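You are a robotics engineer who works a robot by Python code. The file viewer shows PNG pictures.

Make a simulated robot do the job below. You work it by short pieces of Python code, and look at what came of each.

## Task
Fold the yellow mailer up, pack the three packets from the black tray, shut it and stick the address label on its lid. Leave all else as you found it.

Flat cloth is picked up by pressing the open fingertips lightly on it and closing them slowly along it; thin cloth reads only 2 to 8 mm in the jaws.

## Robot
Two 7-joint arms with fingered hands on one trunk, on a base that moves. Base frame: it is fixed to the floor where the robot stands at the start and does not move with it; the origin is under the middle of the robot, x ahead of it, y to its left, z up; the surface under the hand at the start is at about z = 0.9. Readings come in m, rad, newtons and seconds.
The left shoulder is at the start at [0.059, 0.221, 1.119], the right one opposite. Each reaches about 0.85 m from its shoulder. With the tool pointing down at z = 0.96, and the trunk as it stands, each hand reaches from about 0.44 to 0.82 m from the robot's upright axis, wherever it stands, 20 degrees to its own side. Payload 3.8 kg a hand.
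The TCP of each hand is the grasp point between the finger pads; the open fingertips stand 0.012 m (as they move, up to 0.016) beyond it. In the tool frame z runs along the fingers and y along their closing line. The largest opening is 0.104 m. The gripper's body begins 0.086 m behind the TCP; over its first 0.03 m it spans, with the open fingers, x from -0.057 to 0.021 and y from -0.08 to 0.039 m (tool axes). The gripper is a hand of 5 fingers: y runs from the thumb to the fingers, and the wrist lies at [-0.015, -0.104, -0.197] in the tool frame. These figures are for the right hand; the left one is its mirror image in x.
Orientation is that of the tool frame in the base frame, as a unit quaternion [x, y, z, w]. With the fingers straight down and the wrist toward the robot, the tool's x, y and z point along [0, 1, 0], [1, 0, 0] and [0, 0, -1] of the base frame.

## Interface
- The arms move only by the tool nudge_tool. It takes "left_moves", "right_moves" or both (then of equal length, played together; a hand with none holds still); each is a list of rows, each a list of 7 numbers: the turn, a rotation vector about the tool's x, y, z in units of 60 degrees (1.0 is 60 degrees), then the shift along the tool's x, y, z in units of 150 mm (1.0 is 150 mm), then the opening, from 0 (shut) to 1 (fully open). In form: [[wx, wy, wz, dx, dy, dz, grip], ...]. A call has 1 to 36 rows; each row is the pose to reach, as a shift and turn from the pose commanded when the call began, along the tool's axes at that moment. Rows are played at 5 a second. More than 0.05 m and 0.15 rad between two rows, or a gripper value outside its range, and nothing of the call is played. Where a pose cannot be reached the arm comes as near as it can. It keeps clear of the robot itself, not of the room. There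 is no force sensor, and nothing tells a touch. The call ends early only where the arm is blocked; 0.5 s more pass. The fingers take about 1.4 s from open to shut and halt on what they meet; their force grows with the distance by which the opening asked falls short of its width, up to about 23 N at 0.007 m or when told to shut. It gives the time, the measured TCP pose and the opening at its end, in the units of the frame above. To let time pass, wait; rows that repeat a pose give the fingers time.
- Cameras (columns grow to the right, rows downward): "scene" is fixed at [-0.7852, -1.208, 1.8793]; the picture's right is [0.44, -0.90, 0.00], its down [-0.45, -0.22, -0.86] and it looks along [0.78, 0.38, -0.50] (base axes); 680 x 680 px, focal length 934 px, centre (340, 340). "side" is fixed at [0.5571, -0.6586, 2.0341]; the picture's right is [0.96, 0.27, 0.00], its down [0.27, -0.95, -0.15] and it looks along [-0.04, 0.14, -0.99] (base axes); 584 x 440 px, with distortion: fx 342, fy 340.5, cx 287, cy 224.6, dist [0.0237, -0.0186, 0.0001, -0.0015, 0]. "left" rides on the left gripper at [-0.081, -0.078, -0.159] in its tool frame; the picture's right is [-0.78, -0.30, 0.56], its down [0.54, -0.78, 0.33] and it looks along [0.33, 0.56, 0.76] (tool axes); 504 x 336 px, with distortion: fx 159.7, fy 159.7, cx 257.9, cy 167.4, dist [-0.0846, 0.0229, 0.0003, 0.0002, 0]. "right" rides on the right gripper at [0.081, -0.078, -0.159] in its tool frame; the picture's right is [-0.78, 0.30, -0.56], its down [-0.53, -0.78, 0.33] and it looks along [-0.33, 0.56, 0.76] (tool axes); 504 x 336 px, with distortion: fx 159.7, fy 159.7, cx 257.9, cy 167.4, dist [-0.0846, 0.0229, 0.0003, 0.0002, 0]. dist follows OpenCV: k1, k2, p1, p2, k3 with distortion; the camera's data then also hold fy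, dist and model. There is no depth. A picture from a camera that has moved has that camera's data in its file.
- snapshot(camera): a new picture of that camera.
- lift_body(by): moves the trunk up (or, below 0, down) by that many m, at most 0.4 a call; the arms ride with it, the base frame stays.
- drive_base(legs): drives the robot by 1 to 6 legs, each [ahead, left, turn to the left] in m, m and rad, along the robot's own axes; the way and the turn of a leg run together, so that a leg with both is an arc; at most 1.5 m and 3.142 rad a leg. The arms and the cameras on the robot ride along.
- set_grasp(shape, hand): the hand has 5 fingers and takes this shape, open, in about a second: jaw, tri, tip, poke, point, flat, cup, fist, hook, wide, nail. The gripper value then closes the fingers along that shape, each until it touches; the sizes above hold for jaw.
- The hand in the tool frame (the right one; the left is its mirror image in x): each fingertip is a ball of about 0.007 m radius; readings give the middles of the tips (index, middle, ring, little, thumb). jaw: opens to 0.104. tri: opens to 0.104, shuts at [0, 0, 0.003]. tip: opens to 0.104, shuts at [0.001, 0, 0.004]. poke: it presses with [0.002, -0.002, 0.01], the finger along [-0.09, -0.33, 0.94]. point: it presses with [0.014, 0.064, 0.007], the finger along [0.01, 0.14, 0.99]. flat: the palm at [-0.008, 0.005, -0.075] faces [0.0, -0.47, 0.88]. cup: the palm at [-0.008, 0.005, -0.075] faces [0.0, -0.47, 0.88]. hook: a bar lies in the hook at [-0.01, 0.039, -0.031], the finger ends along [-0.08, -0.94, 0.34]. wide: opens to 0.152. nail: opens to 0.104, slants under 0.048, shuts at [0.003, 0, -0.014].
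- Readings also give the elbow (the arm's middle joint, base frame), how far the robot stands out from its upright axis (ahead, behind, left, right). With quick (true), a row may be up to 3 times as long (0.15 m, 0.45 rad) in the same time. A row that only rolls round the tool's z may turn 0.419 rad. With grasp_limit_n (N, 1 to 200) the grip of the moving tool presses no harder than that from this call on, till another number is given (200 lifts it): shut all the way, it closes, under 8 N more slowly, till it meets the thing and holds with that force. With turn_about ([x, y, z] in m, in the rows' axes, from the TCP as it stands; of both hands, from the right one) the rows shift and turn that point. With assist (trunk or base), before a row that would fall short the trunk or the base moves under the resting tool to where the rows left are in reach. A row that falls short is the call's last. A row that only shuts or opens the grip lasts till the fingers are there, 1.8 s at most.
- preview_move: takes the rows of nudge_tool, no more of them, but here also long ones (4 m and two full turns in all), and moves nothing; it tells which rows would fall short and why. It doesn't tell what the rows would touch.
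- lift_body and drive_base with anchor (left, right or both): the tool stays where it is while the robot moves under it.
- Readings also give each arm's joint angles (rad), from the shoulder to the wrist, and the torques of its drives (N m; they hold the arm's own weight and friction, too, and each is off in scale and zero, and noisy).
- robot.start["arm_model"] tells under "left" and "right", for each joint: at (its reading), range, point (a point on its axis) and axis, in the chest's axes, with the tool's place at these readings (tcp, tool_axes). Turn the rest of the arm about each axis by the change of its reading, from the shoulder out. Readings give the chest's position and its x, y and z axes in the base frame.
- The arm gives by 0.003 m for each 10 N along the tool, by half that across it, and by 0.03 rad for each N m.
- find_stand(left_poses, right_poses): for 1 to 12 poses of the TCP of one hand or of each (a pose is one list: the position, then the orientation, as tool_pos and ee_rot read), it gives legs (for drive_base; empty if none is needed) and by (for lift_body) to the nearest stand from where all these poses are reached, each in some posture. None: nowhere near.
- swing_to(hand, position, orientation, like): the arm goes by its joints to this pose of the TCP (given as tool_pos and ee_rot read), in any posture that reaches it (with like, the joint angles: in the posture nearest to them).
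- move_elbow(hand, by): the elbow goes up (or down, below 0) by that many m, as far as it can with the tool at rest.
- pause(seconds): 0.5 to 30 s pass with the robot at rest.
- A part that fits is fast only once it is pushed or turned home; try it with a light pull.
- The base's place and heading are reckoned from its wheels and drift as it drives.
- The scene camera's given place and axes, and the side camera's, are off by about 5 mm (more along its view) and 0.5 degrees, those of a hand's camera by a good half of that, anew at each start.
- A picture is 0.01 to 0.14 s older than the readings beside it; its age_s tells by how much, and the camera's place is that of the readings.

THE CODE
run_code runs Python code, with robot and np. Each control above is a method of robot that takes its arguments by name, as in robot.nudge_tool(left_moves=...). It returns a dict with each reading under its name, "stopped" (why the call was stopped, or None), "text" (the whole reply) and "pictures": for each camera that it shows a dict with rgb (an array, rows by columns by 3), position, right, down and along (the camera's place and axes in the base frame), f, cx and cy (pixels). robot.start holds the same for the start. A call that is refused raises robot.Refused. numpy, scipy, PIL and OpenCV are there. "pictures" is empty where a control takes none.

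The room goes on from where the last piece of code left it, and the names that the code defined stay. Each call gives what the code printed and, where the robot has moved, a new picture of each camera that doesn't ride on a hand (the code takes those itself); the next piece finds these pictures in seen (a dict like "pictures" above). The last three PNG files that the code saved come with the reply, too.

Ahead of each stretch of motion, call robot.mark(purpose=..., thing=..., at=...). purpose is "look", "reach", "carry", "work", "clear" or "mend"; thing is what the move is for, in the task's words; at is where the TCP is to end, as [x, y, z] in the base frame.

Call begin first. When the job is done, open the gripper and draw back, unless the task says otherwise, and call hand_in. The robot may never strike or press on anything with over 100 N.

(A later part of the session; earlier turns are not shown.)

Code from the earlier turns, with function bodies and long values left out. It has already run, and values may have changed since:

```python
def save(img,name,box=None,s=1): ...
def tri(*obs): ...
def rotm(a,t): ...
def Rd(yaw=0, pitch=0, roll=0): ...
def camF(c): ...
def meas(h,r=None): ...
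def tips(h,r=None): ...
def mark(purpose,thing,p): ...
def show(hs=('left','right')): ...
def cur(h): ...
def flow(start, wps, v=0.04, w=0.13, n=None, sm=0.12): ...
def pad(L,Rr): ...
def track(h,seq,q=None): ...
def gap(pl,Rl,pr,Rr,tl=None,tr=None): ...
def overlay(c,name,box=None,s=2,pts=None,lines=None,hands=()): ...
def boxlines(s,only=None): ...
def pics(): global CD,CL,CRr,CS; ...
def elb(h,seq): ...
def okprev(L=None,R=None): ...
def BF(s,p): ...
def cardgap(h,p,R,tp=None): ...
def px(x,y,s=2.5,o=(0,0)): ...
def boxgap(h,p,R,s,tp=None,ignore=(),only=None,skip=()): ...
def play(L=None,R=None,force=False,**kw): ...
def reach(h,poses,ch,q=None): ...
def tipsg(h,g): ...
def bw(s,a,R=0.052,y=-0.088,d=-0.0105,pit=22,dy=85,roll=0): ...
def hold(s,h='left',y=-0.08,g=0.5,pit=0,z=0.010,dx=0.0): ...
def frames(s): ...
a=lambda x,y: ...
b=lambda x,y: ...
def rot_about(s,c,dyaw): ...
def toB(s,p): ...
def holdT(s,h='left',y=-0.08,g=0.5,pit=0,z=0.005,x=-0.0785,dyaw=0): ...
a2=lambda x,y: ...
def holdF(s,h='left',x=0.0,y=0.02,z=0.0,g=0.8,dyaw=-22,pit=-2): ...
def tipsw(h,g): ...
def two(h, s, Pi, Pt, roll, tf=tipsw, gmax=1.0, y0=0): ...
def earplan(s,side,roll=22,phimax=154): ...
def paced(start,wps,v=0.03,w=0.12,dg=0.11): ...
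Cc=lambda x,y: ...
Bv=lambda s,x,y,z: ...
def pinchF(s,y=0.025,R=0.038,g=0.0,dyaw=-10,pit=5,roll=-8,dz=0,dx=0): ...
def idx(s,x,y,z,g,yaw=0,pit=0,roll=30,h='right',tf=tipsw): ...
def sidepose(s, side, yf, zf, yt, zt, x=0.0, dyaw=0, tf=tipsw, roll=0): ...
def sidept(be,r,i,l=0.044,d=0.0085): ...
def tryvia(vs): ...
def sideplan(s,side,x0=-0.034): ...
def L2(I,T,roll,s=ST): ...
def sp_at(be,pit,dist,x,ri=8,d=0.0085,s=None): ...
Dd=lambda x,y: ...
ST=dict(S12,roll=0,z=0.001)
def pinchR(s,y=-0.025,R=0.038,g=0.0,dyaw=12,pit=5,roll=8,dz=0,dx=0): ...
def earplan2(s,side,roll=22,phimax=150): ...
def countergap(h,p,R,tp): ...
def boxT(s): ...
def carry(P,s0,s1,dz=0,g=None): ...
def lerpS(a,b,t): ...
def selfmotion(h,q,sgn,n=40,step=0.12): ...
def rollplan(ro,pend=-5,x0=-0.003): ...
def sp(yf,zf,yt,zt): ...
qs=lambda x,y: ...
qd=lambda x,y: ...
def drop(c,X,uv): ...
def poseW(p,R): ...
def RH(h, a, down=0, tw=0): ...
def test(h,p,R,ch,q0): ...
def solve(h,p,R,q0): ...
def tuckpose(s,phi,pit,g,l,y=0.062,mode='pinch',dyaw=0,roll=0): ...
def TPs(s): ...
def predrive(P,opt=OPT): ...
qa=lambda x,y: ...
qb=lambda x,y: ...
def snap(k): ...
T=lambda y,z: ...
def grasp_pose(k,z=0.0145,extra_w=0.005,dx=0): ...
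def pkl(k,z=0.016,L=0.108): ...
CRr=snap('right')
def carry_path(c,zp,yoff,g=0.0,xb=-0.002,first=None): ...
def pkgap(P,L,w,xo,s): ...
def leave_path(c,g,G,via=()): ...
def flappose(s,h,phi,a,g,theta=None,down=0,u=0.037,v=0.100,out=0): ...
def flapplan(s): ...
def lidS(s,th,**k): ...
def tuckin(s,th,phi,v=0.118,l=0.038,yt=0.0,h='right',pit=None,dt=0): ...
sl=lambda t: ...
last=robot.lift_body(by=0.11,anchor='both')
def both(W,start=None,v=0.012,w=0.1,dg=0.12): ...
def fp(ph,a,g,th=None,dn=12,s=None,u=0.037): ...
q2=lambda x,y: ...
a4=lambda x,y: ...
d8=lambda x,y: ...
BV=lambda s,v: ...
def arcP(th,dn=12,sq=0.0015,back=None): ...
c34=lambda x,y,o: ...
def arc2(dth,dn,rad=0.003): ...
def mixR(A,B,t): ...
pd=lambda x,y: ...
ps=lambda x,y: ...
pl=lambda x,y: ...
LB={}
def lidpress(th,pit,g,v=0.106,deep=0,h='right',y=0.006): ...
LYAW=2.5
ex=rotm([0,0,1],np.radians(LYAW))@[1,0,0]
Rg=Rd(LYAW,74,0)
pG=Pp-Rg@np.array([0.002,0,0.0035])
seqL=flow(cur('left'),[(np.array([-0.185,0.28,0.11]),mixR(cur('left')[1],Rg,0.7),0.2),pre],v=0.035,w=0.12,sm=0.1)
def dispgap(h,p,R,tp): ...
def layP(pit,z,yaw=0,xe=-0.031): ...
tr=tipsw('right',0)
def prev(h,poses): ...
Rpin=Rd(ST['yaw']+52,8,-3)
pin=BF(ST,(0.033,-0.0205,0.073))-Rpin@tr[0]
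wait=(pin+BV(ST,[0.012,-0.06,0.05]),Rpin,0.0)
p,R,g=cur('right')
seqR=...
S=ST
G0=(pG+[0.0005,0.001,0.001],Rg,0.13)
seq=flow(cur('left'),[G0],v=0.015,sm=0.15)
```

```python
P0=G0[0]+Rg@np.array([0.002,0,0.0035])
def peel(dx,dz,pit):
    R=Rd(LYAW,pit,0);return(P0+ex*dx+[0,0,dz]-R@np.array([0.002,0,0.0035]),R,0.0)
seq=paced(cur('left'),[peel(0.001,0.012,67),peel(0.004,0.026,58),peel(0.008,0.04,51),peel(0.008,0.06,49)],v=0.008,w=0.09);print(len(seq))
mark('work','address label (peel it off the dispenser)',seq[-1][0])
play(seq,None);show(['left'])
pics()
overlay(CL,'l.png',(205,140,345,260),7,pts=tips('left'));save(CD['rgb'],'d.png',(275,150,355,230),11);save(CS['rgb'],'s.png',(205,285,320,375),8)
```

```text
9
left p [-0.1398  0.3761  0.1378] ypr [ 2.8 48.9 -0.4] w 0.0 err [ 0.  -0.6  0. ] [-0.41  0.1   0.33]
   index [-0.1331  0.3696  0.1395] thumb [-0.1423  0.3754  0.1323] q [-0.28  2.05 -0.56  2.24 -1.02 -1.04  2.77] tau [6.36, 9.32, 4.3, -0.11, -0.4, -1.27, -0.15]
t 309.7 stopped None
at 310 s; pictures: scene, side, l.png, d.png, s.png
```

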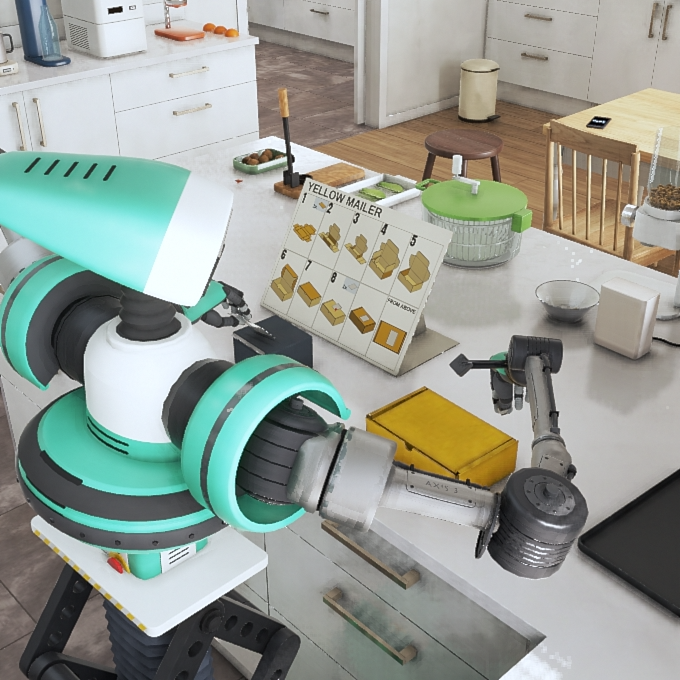

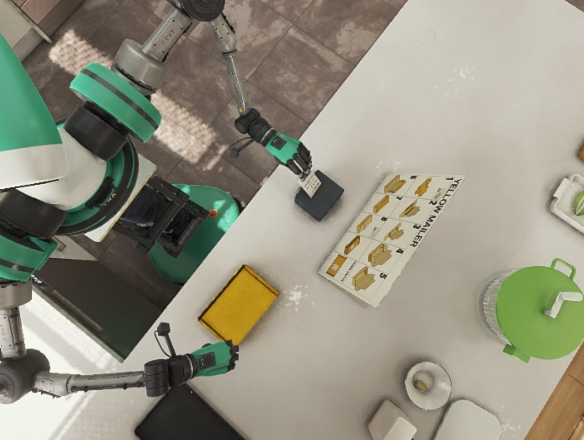

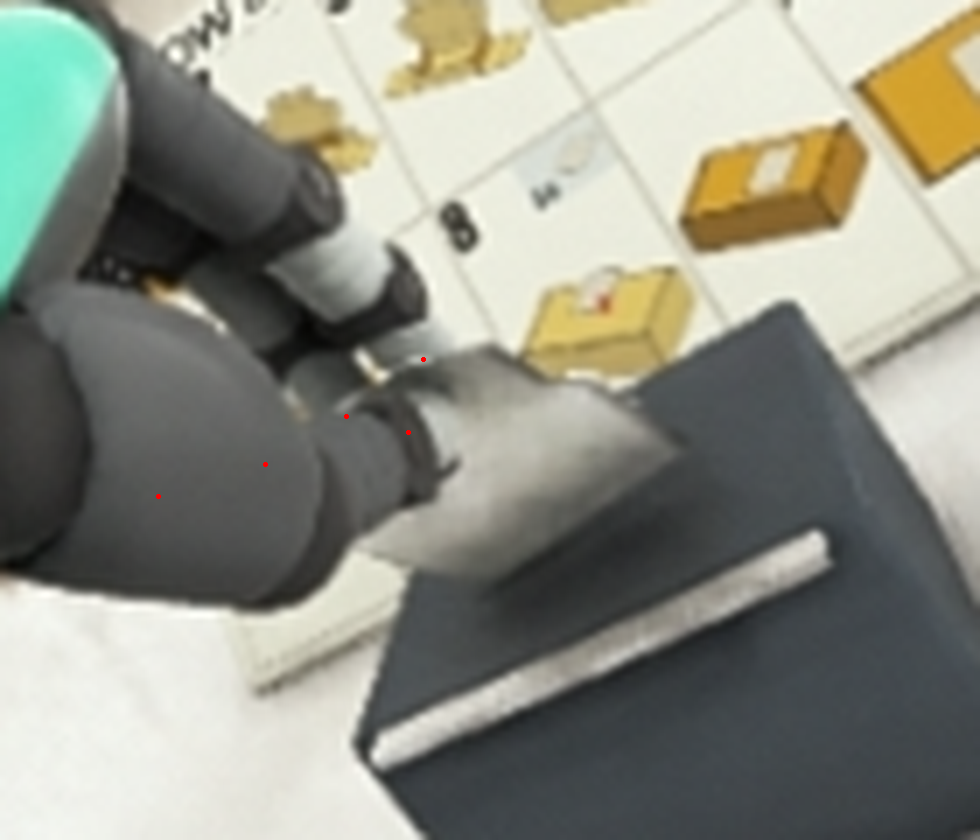

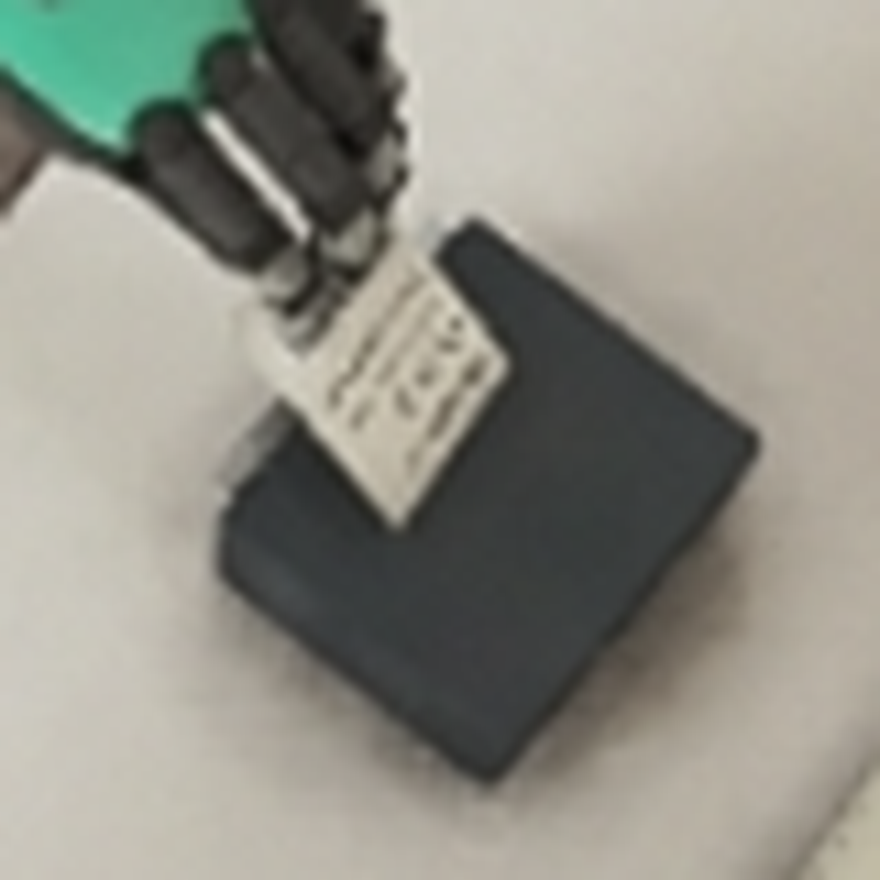

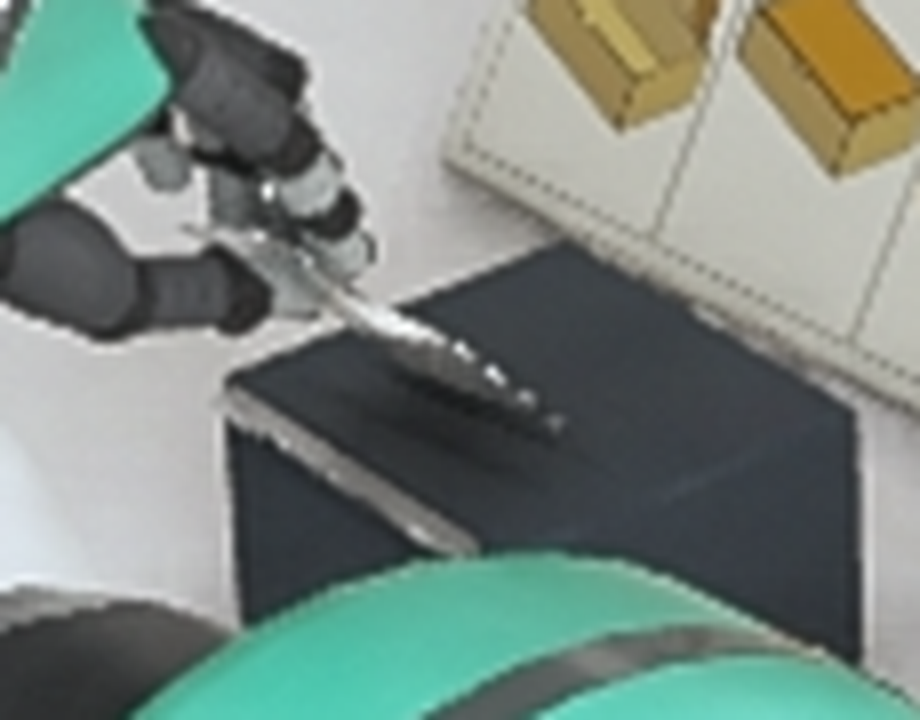

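```python
pd=lambda x,y:(camF(CD),px(x,y,11,(275,150)));ps=lambda x,y:(camF(CS),px(x,y,8,(205,285)));pl=lambda x,y:(camF(CL),px(x,y,7,(205,140)))
BRc,e1=tri(pl(688,445),pd(398,533),ps(570,425));BLc,e2=tri(pl(490,592),pd(512,365))
print(BRc.round(4),e1,BLc.round(4),e2,np.linalg.norm(BRc-BLc))
p,R=meas('left');print('tool',((BRc-p)@R).round(4),((BLc-p)@R).round(4))
m=(BRc+BLc)/2-(p+R@[0.002,0,0.0035]);print(m,np.linalg.norm(m),np.degrees(np.arctan2(m[2],np.hypot(m[0],m[1]))),np.degrees(np.arctan2(m[1],m[0])));d=BLc-BRc;print('edge yaw',np.degrees(np.arctan2(-d[0],d[1])),'roll',np.degrees(np.arcsin(d[2]/np.linalg.norm(d))))
print(np.array(last['left_fingertips']).round(4))
LBt=[(BRc-p)@R,(BLc-p)@R]
# refit the shut box
c2=lambda x,y:b(x,y)
picks=[(CS,'lid',(0.134,-0.097,-0.0014),a4(466,684)),(CS,'base',(0.0695,-0.109,0.064),a4(714,563)),(CS,'base',(0.0695,-0.109,-0.001),a4(702,684)),(CS,'base',(0.0695,0.109,0.064),a4(339,346))]
overlay(CRr,'r.png',(100,70,270,270),5,lines=boxlines(ST,only=('lid','front','rl','rr')))
overlay(CD,'d.png',(185,250,295,360),8,lines=boxlines(ST,only=('lid','front','rl','rr')))
```

```text
[-0.0835  0.3525  0.0809] [0.0021, 0.0024, 0.0005] [-0.0918  0.4104  0.0746] [0.0003, 0.0003] 0.05883277798298673
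tool [-0.026  -0.0068  0.079 ] [ 0.0323 -0.0148  0.0788]
[ 0.0496  0.0032 -0.0577] 0.07618820421502494 -49.25168379288846 3.715188752398746
edge yaw 8.115246538905609 roll -6.180285740253458
[[-0.0068  0.0054  0.0037]
 [ 0.0116  0.0042  0.0046]
 [ 0.0271  0.0016 -0.001 ]
 [ 0.0431  0.0013 -0.0121]
 [-0.0005 -0.0058  0.0017]]
at 310 s; pictures: r.png, d.png
```

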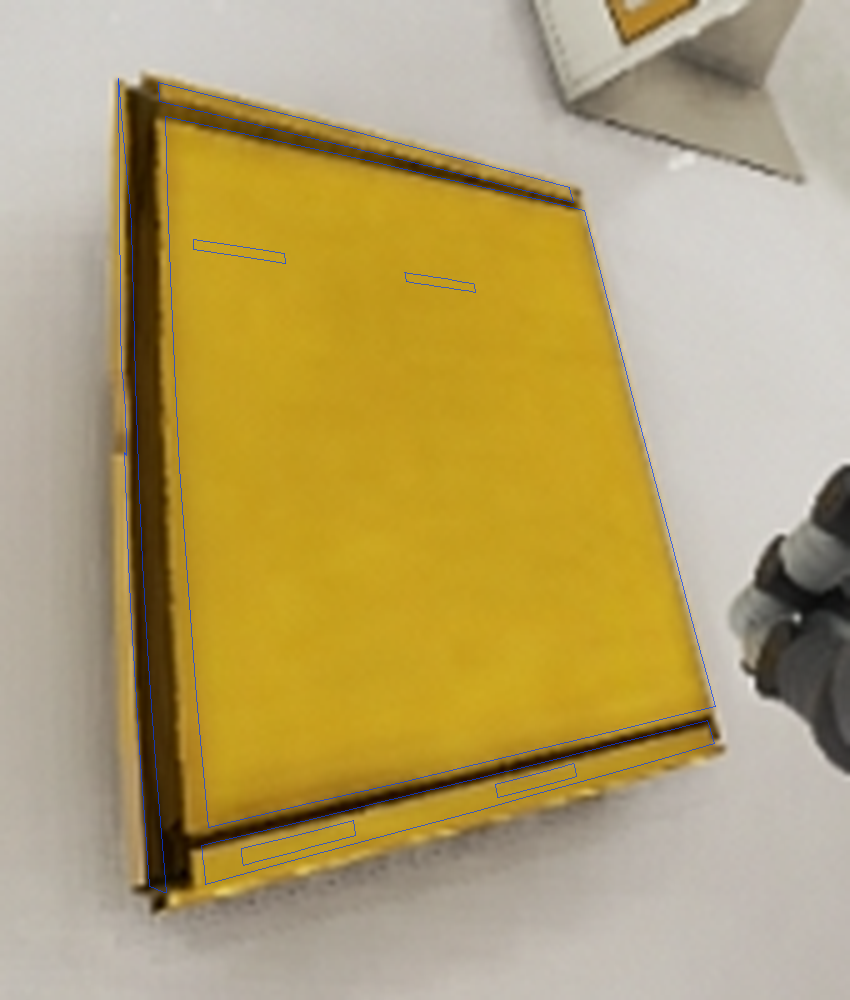

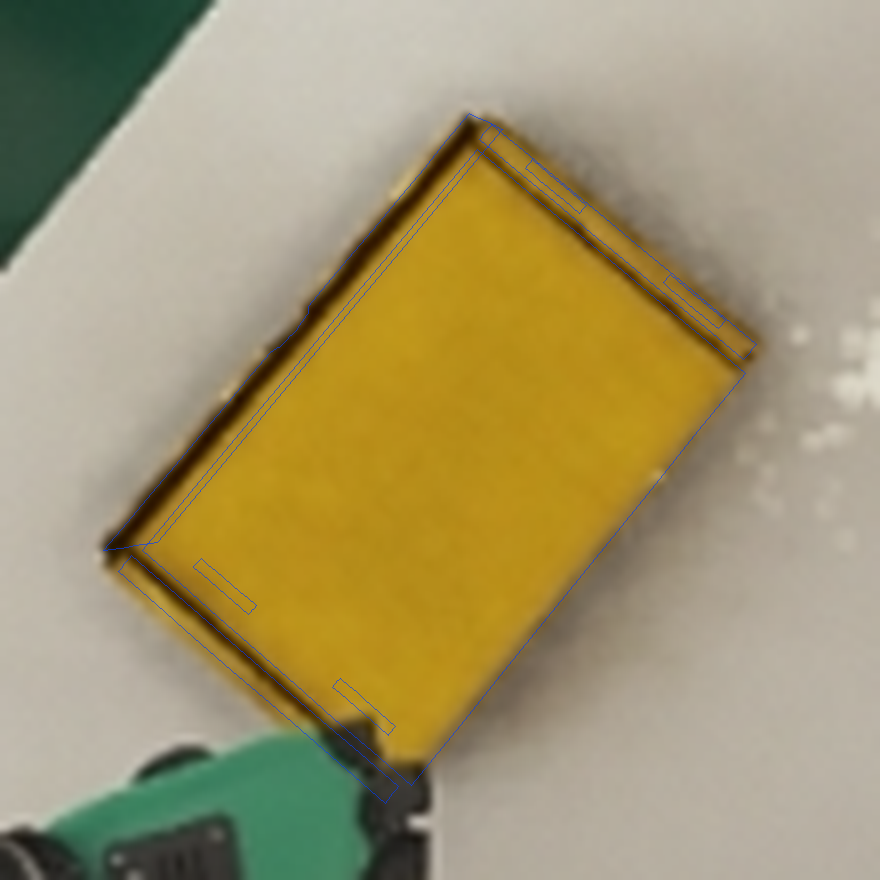

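```python
ST.update(x=-0.0215,y=-0.0445,yaw=2.6);ST.update(lidS(ST,-2))
PIN=np.array([0.002,0,0.0035])
def layP(pit,z,xe,ye=-0.0205,yaw=0,tw=7,g=0.0):
    R=Rd(ST['yaw']+yaw,pit,0)@rotm([0,0,1],np.radians(tw));return(BF(ST,(xe,ye,z))-R@PIN,R,g)
HV=layP(62,0.135,-0.016)
print([toB(ST,HV[0]+HV[1]@c).round(4) for c in LBt])
p,R,_=cur('left')
seq=flow(cur('left'),[(p+[0.0,-0.01,0.035],mixR(R,HV[1],0.3),0),(np.array([-0.10,0.22,0.17]),mixR(R,HV[1],0.7),0),(np.array([-0.05,0.0,0.15]),HV[1],0),HV],v=0.035,w=0.1,sm=0.1);print(len(seq))
for (p,R,g),(q_,e,J) in zip(seq,track('left',seq)):
    print(p.round(3),np.round([ (p+R@c)[2] for c in LBt],3),q_.round(2),round(e,4),J[3].round(2),gap(p,R,*meas('right'))[0],cardgap('left',p,R,[last['left_fingertips']]))
r=prev('left',seq+[layP(62,0.11,-0.0155),layP(62,0.082,-0.0295)])
```

```text
[array([ 0.0459, -0.0474,  0.0906]), array([0.0454, 0.0114, 0.0899])]
16
Traceback (most recent call last):
  File "code235", line 10, in <module>
    print(p.round(3),np.round([ (p+R@c)[2] for c in LBt],3),q_.round(2),round(e,4),J[3].round(2),gap(p,R,*meas('right'))[0],cardgap('left',p,R,[last['left_fingertips']]))
                                                                                                                            ~~~~~~~^^^^^^^^^^^^^^^^^^^^^^^^^^^^^^^^^^^^^^
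  File "code38", line 18, in cardgap
    C,rr=hand_spheres(h,p,R,tp or last[h+'_fingertips']);u=card[2]-card[0];v=card[0]-card[1]
         ~~~~~~~~~~~~^^^^^^^^^^^^^^^^^^^^^^^^^^^^^^^^^^^
  File "code10", line 12, in hand_spheres
    nrm=np.array([0,u[2],-u[1]])*(1 if i<4 else -1);bul=0.42*np.sqrt(max(L_**2-d*d,0))*1.15
        ~~~~~~~~^^^^^^^^^^^^^^^^
ValueError: setting an array element with a sequence. The requested array has an inhomogeneous shape after 1 dimensions. The detected shape was (3,) + inhomogeneous part.
at 310 s; pictures: none, as the robot has not moved
```

```python
for (p,R,g),(q_,e,J) in zip(seq,track('left',seq)):
    print(p.round(3),np.round([ (p+R@c)[2] for c in LBt],3),q_.round(2),round(e,4),J[3].round(2),gap(p,R,*meas('right'))[0],cardgap('left',p,R,last['left_fingertips']))
r=prev('left',seq+[layP(62,0.11,-0.0155),layP(62,0.082,-0.0295)])
```

```text
[-0.14   0.374  0.147] [0.091 0.085] [-0.25  2.08 -0.58  2.26 -1.03 -1.05  2.77] 0.0 [-0.52  0.45  0.47] 0.4529 0.2449
[-0.137  0.361  0.163] [0.109 0.104] [-0.23  2.09 -0.57  2.3  -1.02 -1.08  2.74] 0.0 [-0.52  0.45  0.48] 0.441 0.2522
[-0.131  0.334  0.172] [0.119 0.115] [-0.26  2.05 -0.49  2.34 -0.98 -1.1   2.62] 0.0 [-0.52  0.45  0.46] 0.4158 0.2536
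[-0.122  0.3    0.172] [0.12  0.116] [-0.37  1.93 -0.32  2.37 -0.93 -1.09  2.44] 0.0 [-0.52  0.46  0.43] 0.3844 0.2486
[-0.113  0.266  0.171] [0.12  0.117] [-0.68  1.75  0.05  2.39 -0.9  -1.04  2.21] 0.0 [-0.53  0.47  0.38] 0.3534 0.2437
[-0.104  0.233  0.17 ] [0.12  0.118] [-1.01  1.92  0.35  2.39 -0.82 -1.21  2.2 ] 0.0 [-0.48  0.46  0.39] 0.323 0.2388
[-0.095  0.199  0.168] [0.119 0.117] [-1.13  2.1   0.47  2.38 -0.74 -1.36  2.19] 0.0001 [-0.43  0.44  0.39] 0.2934 0.2339
[-0.088  0.166  0.165] [0.117 0.115] [-1.15  2.33  0.48  2.35 -0.62 -1.53  2.24] 0.0001 [-0.37  0.41  0.41] 0.2649 0.2292
[-0.08   0.132  0.162] [0.114 0.112] [-1.15  2.56  0.49  2.31 -0.47 -1.66  2.32] 0.0 [-0.33  0.36  0.42] 0.2377 0.2278
[-0.072  0.099  0.159] [0.112 0.11 ] [-1.15  2.57  0.57  2.31 -0.43 -1.59  2.27] 0.0193 [-0.32  0.36  0.43] 0.2068 0.2315
[-0.065  0.066  0.156] [0.109 0.108] [-1.15  2.57  0.63  2.3  -0.4  -1.52  2.22] 0.0399 [-0.32  0.36  0.43] 0.1742 0.2377
[-0.057  0.032  0.153] [0.107 0.106] [-1.15  2.57  0.69  2.3  -0.37 -1.45  2.19] 0.0615 [-0.32  0.35  0.43] 0.1424 0.2484
[-0.05  -0.001  0.149] [0.103 0.102] [-1.15  2.57  0.74  2.29 -0.34 -1.37  2.16] 0.0841 [-0.32  0.35  0.43] 0.1125 0.2621
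[-0.045 -0.035  0.143] [0.097 0.097] [-1.15  2.57  0.78  2.28 -0.32 -1.3   2.13] 0.1079 [-0.32  0.35  0.43] 0.0861 0.2782
[-0.041 -0.059  0.138] [0.092 0.092] [-1.15  2.57  0.81  2.27 -0.3  -1.25  2.12] 0.1259 [-0.32  0.35  0.43] 0.0694 0.2919
[-0.04  -0.068  0.136] [0.091 0.09 ] [-1.15  2.57  0.82  2.27 -0.3  -1.23  2.12] 0.1324 [-0.32  0.35  0.43] 0.0642 0.2971
every row is in reach
at 310 s; pictures: scene, side
```

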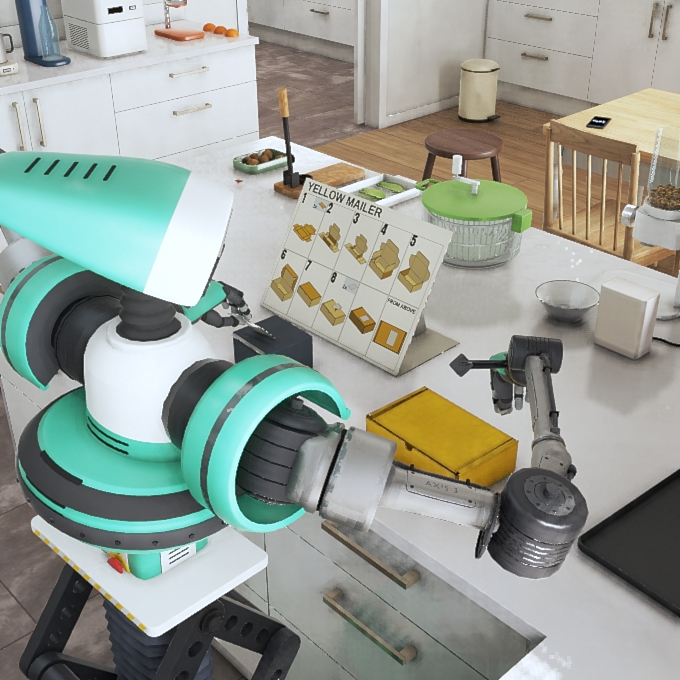

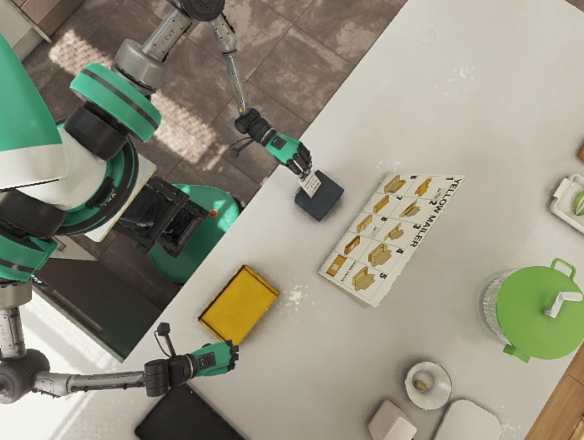

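```python
p,R,_=cur('left')
def route(pit,z,x1,rl=0):
    Rm=Rd(2.5,pit,rl)@rotm([0,0,1],np.radians(5))
    return flow(cur('left'),[(p+[0.0,-0.008,0.02],mixR(R,Rm,0.5),0),(np.array([x1,0.27,z]),Rm,0),(np.array([-0.075,0.1,z]),Rm,0),HV],v=0.035,w=0.1,sm=0.1)
for a_ in((70,0.145,-0.12),(78,0.14,-0.12),(78,0.14,-0.09),(70,0.145,-0.12,-15),(70,0.145,-0.09,-25)):
    s_=route(*a_);t=track('left',s_);print(a_,len(s_),max(x[1] for x in t).round(4),[x[2][3][2].round(2) for x in t[::3]],t[-1][0].round(2),'q7max',max(x[0][6] for x in t).round(2),'minlabel z',min((pp+RR@c)[2] for pp,RR,_ in s_[1:] for c in LBt).round(3))
```

```text
(70, 0.145, -0.12) 17 0.0001 [np.float64(0.46), np.float64(0.39), np.float64(0.2), np.float64(0.12), np.float64(0.08), np.float64(0.07)] [ 0.2   0.07 -0.93  1.83 -1.31 -0.79  1.19] q7max 2.77 minlabel z 0.09
(78, 0.14, -0.12) 18 0.0001 [np.float64(0.46), np.float64(0.4), np.float64(0.21), np.float64(0.13), np.float64(0.08), np.float64(0.06)] [ 0.08 -0.03 -0.82  1.83 -1.4  -0.66  1.15] q7max 2.77 minlabel z 0.087
(78, 0.14, -0.09) 18 0.0001 [np.float64(0.46), np.float64(0.4), np.float64(0.19), np.float64(0.13), np.float64(0.08), np.float64(0.06)] [ 0.07 -0.04 -0.81  1.83 -1.41 -0.65  1.14] q7max 2.77 minlabel z 0.088
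(70, 0.145, -0.12, -15) 17 0.0002 [np.float64(0.46), np.float64(0.39), np.float64(0.2), np.float64(0.12), np.float64(0.08), np.float64(0.07)] [ 0.24  0.1  -0.96  1.83 -1.28 -0.84  1.21] q7max 2.8 minlabel z 0.088
(70, 0.145, -0.09, -25) 18 0.0001 [np.float64(0.46), np.float64(0.41), np.float64(0.2), np.float64(0.13), np.float64(0.09), np.float64(0.07)] [ 0.27  0.12 -0.99  1.83 -1.27 -0.87  1.22] q7max 2.86 minlabel z 0.084
at 310 s; pictures: none, as the robot has not moved
```

```python
seq=route(70,0.147,-0.12)
print([boxgap('left',p_,R_,ST)[0] for p_,R_,_ in seq[-6:]])
mark('carry','address label',seq[-1][0])
play(seq,None);show(['left'])
pics()
TG=[BF(ST,(x,y,0.0635)) for x,y in((-0.0445,0.0095),(-0.0445,-0.0505),(0.0455,-0.0505),(0.0455,0.0095),(-0.0445,0.0095))]
p,R=meas('left');cs=[p+R@c for c in LBt]
overlay(CL,'l.png',(205,140,345,260),7,pts=cs,lines=[TG]);overlay(CRr,'r.png',(90,80,280,270),5,pts=cs,lines=[TG]);overlay(CD,'d.png',(185,250,295,360),8,pts=cs,lines=[TG])
```

```text
[0.0616, 0.06, 0.059, 0.0581, 0.0574, 0.0572]
left p [-0.0384 -0.0694  0.1376] ypr [-0.6 62.1  5.6] w 0.0 err [ 1.2 -1.6  1.2] [-0.56 -0.22  0.11]
   index [-0.0331 -0.0764  0.1402] thumb [-0.0395 -0.0686  0.1319] q [ 0.25  0.1  -0.97  1.82 -1.3  -0.85  1.23] tau [7.34, -5.08, 1.56, 7.73, -0.86, 0.41, 0.03]
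t 313.5 stopped None
at 314 s; pictures: scene, side, l.png, r.png, d.png
```

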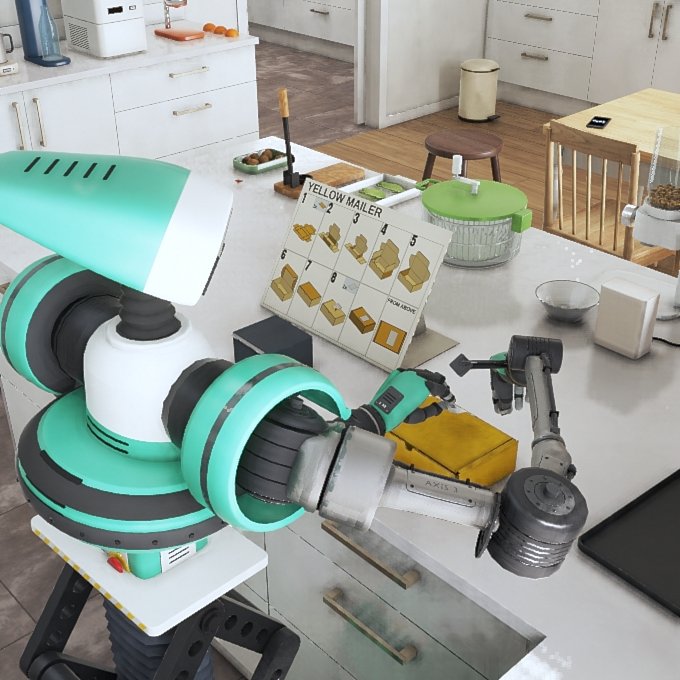

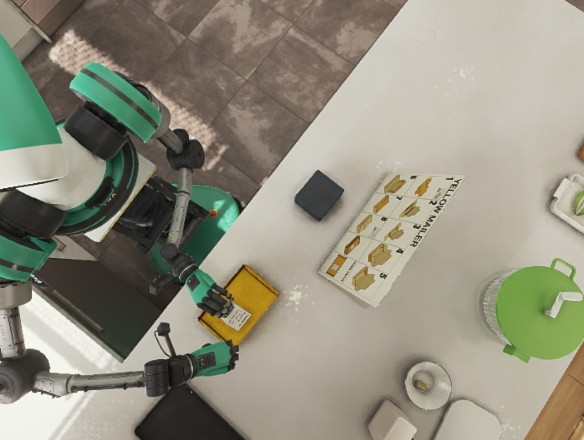

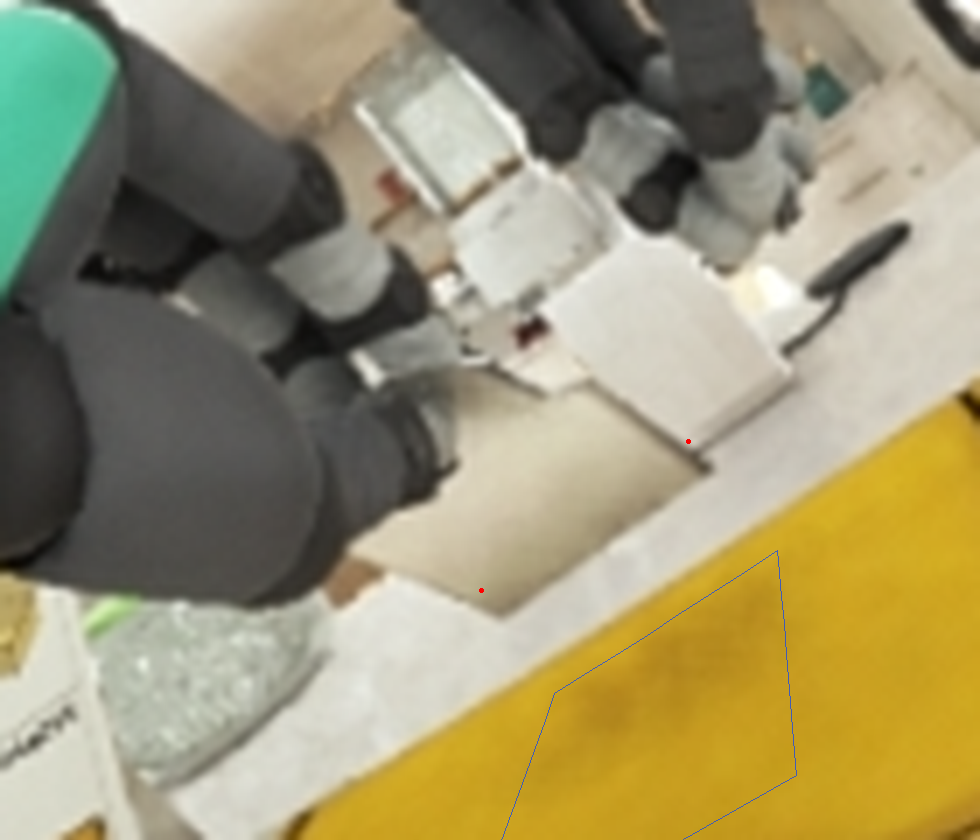

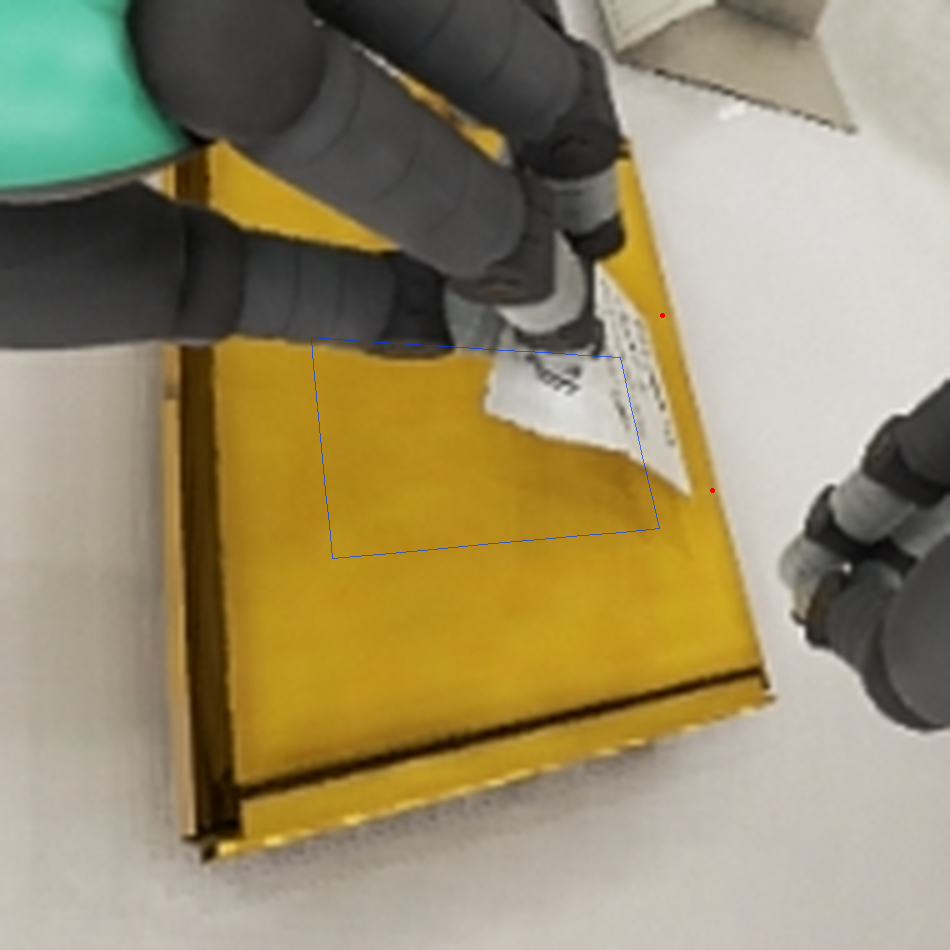

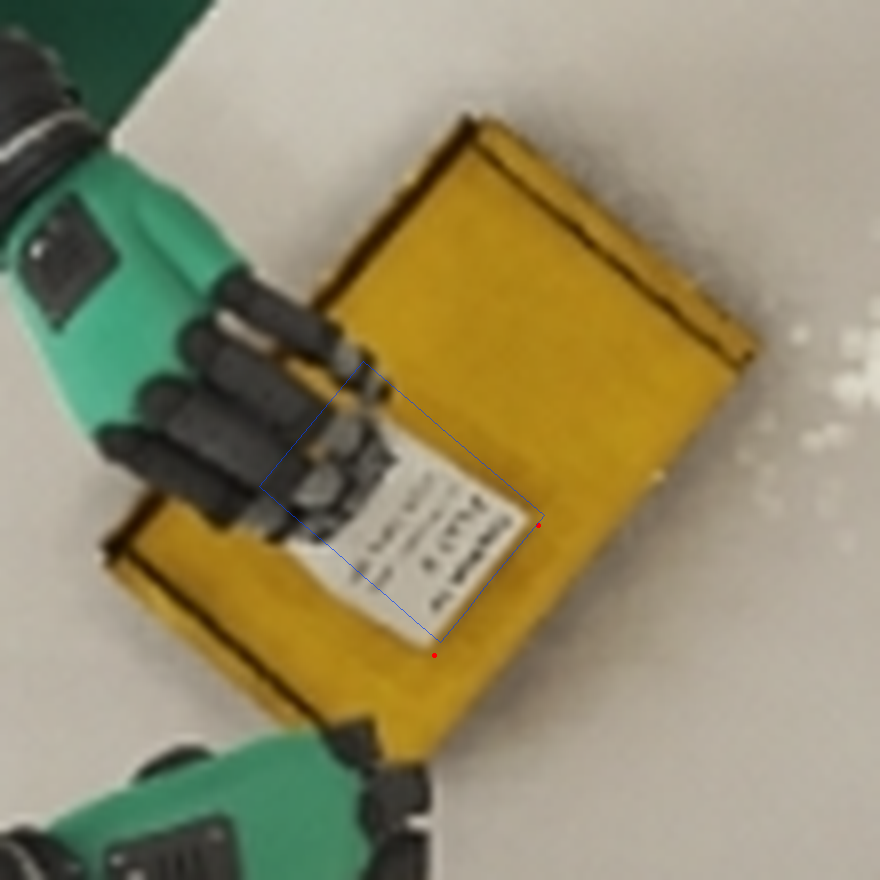

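```python
pd=lambda x,y:(camF(CD),px(x,y,8,(185,250)));pr=lambda x,y:(camF(CRr),px(x,y,5,(90,80)));pl=lambda x,y:(camF(CL),px(x,y,7,(205,140)))
BRc,e1=tri(pl(712,472),pr(692,497),pd(424,647));BLc,e2=tri(pl(502,618),pr(648,318),pd(530,518));FRc,e3=tri(pr(484,412),pl(352,348));
print(toB(ST,BRc).round(4),e1,toB(ST,BLc).round(4),e2,toB(ST,FRc).round(4),e3)
print('pinch',toB(ST,p+R@PIN).round(4));m=(BRc+BLc)/2-(p+R@PIN);print(m,np.linalg.norm(m))
save(CS['rgb'],'s.png',(400,360,500,440),10)
```

```text
[ 0.0428 -0.05    0.0862] [0.0011, 0.0016, 0.001] [0.043  0.0091 0.0857] [0.0019, 0.0022, 0.0009] [-0.0363 -0.0417  0.1437] [0.0087, 0.0087]
pinch [-0.0148 -0.0221  0.1362]
[ 0.0576  0.0043 -0.0502] 0.07652914656961554
at 314 s; pictures: s.png
```

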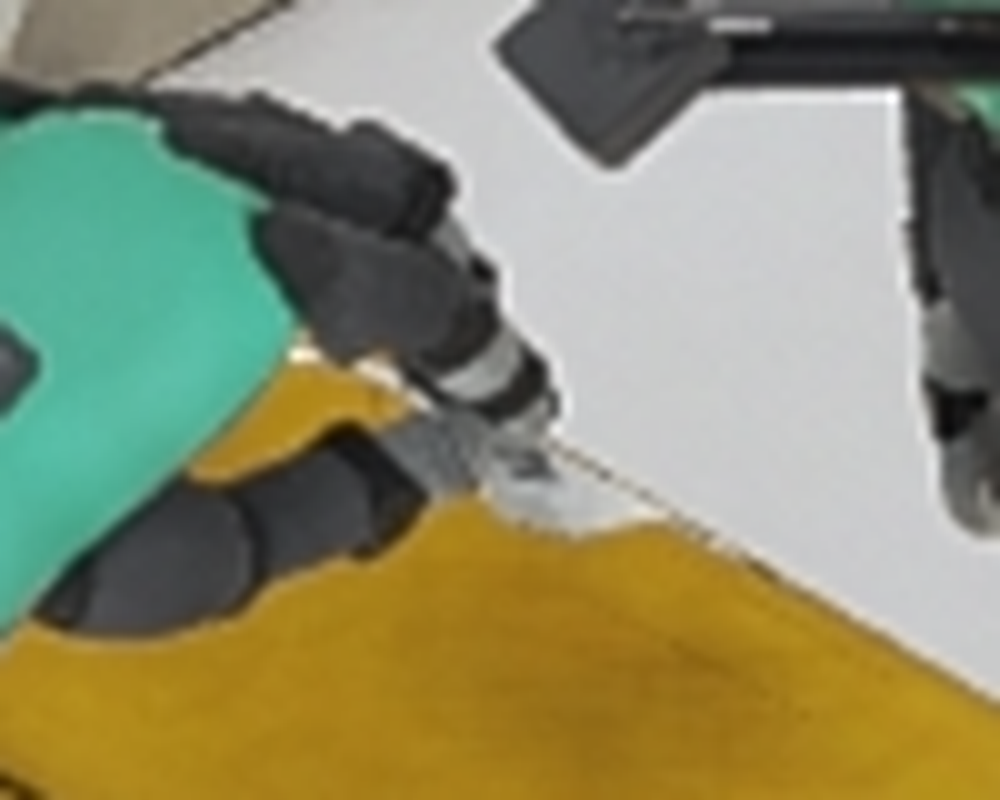

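```python
off=dict(ye=-0.0195)
WL=[layP(62,0.1137,-0.013,**off),layP(61.5,0.10,-0.0228,**off),layP(61,0.091,-0.0272,**off),layP(60,0.0845,-0.0295,**off)]
L=paced(cur('left'),WL,v=0.009,w=0.1);print(len(L))
tr=np.array(last['right_fingertips']);print(tr.round(4))
def pinP(x,y,z,R=None):
    R=Rpin if R is None else R;return(BF(ST,(x,y,z))-R@tr[0],R,0.0)
Pn=pinP(0.026,-0.013,0.0695)
print([toB(ST,Pn[0]+Rpin@t).round(4).tolist() for t in tr])
Rr=flow(cur('right'),[pinP(0.036,-0.035,0.105),pinP(0.028,-0.015,0.088)],v=0.02,n=len(L),sm=0.1)+[pinP(0.026,-0.013,0.078),pinP(0.026,-0.013,0.0715),pinP(0.026,-0.013,0.067)]
L2,R2=pad(L,Rr)
print([gap(a_[0],a_[1],b_[0],b_[1])[0] for a_,b_ in zip(L2,R2)],boxgap('left',L[-1][0],L[-1][1],ST))
print(okprev(L2,R2))
```

```text
7
[[ 0.005   0.0054  0.0039]
 [-0.0113  0.0004  0.0032]
 [-0.0279  0.0044  0.    ]
 [-0.0429  0.0055 -0.0117]
 [-0.0011 -0.0012  0.0016]]
[[0.026, -0.013, 0.0695], [0.0358, -0.027, 0.0704], [0.0509, -0.0342, 0.0749], [0.0619, -0.0435, 0.0874], [0.0266, -0.0221, 0.0712]]
[0.0595, 0.0507, 0.0421, 0.0373, 0.0323, 0.0288, 0.0287, 0.0224, 0.0195, 0.0174] (0.0088, 37, 'front')
True
at 314 s; pictures: scene, side
```

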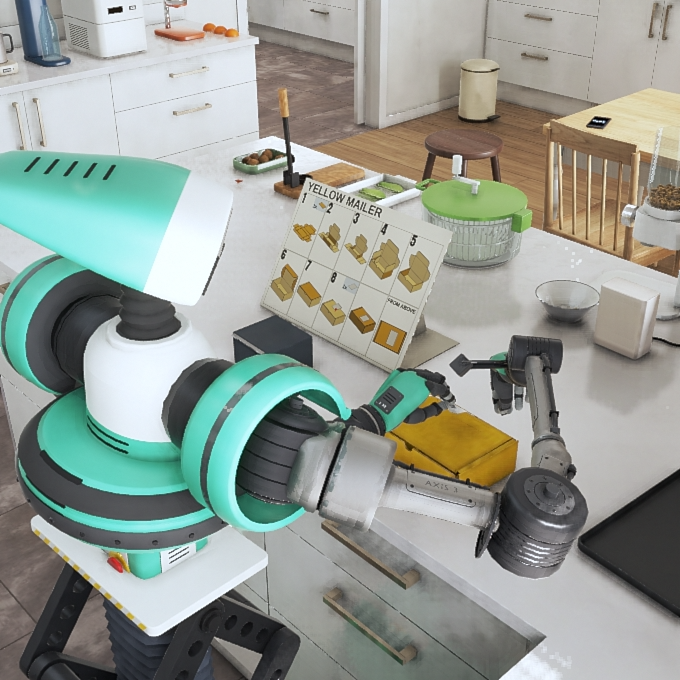

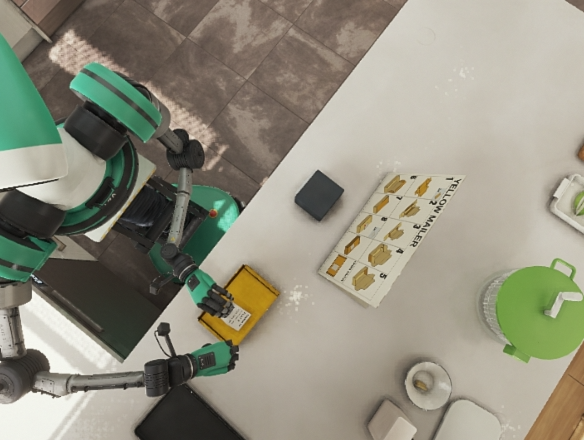

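```python
mark('carry','address label',L[-1][0])
play(L,Rr[:7]);show(['left','right'])
pics()
overlay(CL,'l.png',(205,130,345,250),7,lines=[TG]);overlay(CRr,'r.png',(130,110,300,270),5.5,lines=[TG]);overlay(CS,'s.png',(400,370,500,460),10,lines=[TG])
```

```text
left p [-0.0519 -0.0703  0.0876] ypr [-1.1 59.5  5.7] w 0.0 err [ 1.3 -2.8  1.6] [-0.35  0.34 -0.12]
   index [-0.0464 -0.0772  0.0899] thumb [-0.0531 -0.0695  0.0819] q [ 0.22  0.13 -1.01  1.76 -1.36 -0.87  1.35] tau [7.12, -5.94, 1.98, 7.25, -0.88, 0.12, -0.14]
right p [ 0.0071 -0.0659  0.0922] ypr [54.5  8.1 -3. ] w 0.0 err [-0.6 -0.1  0.8] [ 0.07 -0.09 -0.28]
   index [ 0.0066 -0.0583  0.0888] thumb [ 0.0076 -0.0674  0.0905] q [ 1.09  0.85 -1.17  1.77  1.17 -0.85  0.03] tau [13.72, 2.35, 8.1, 2.04, -0.12, 1.01, 0.01]
t 315.4 stopped None
at 315 s; pictures: scene, side, l.png, r.png, s.png
```

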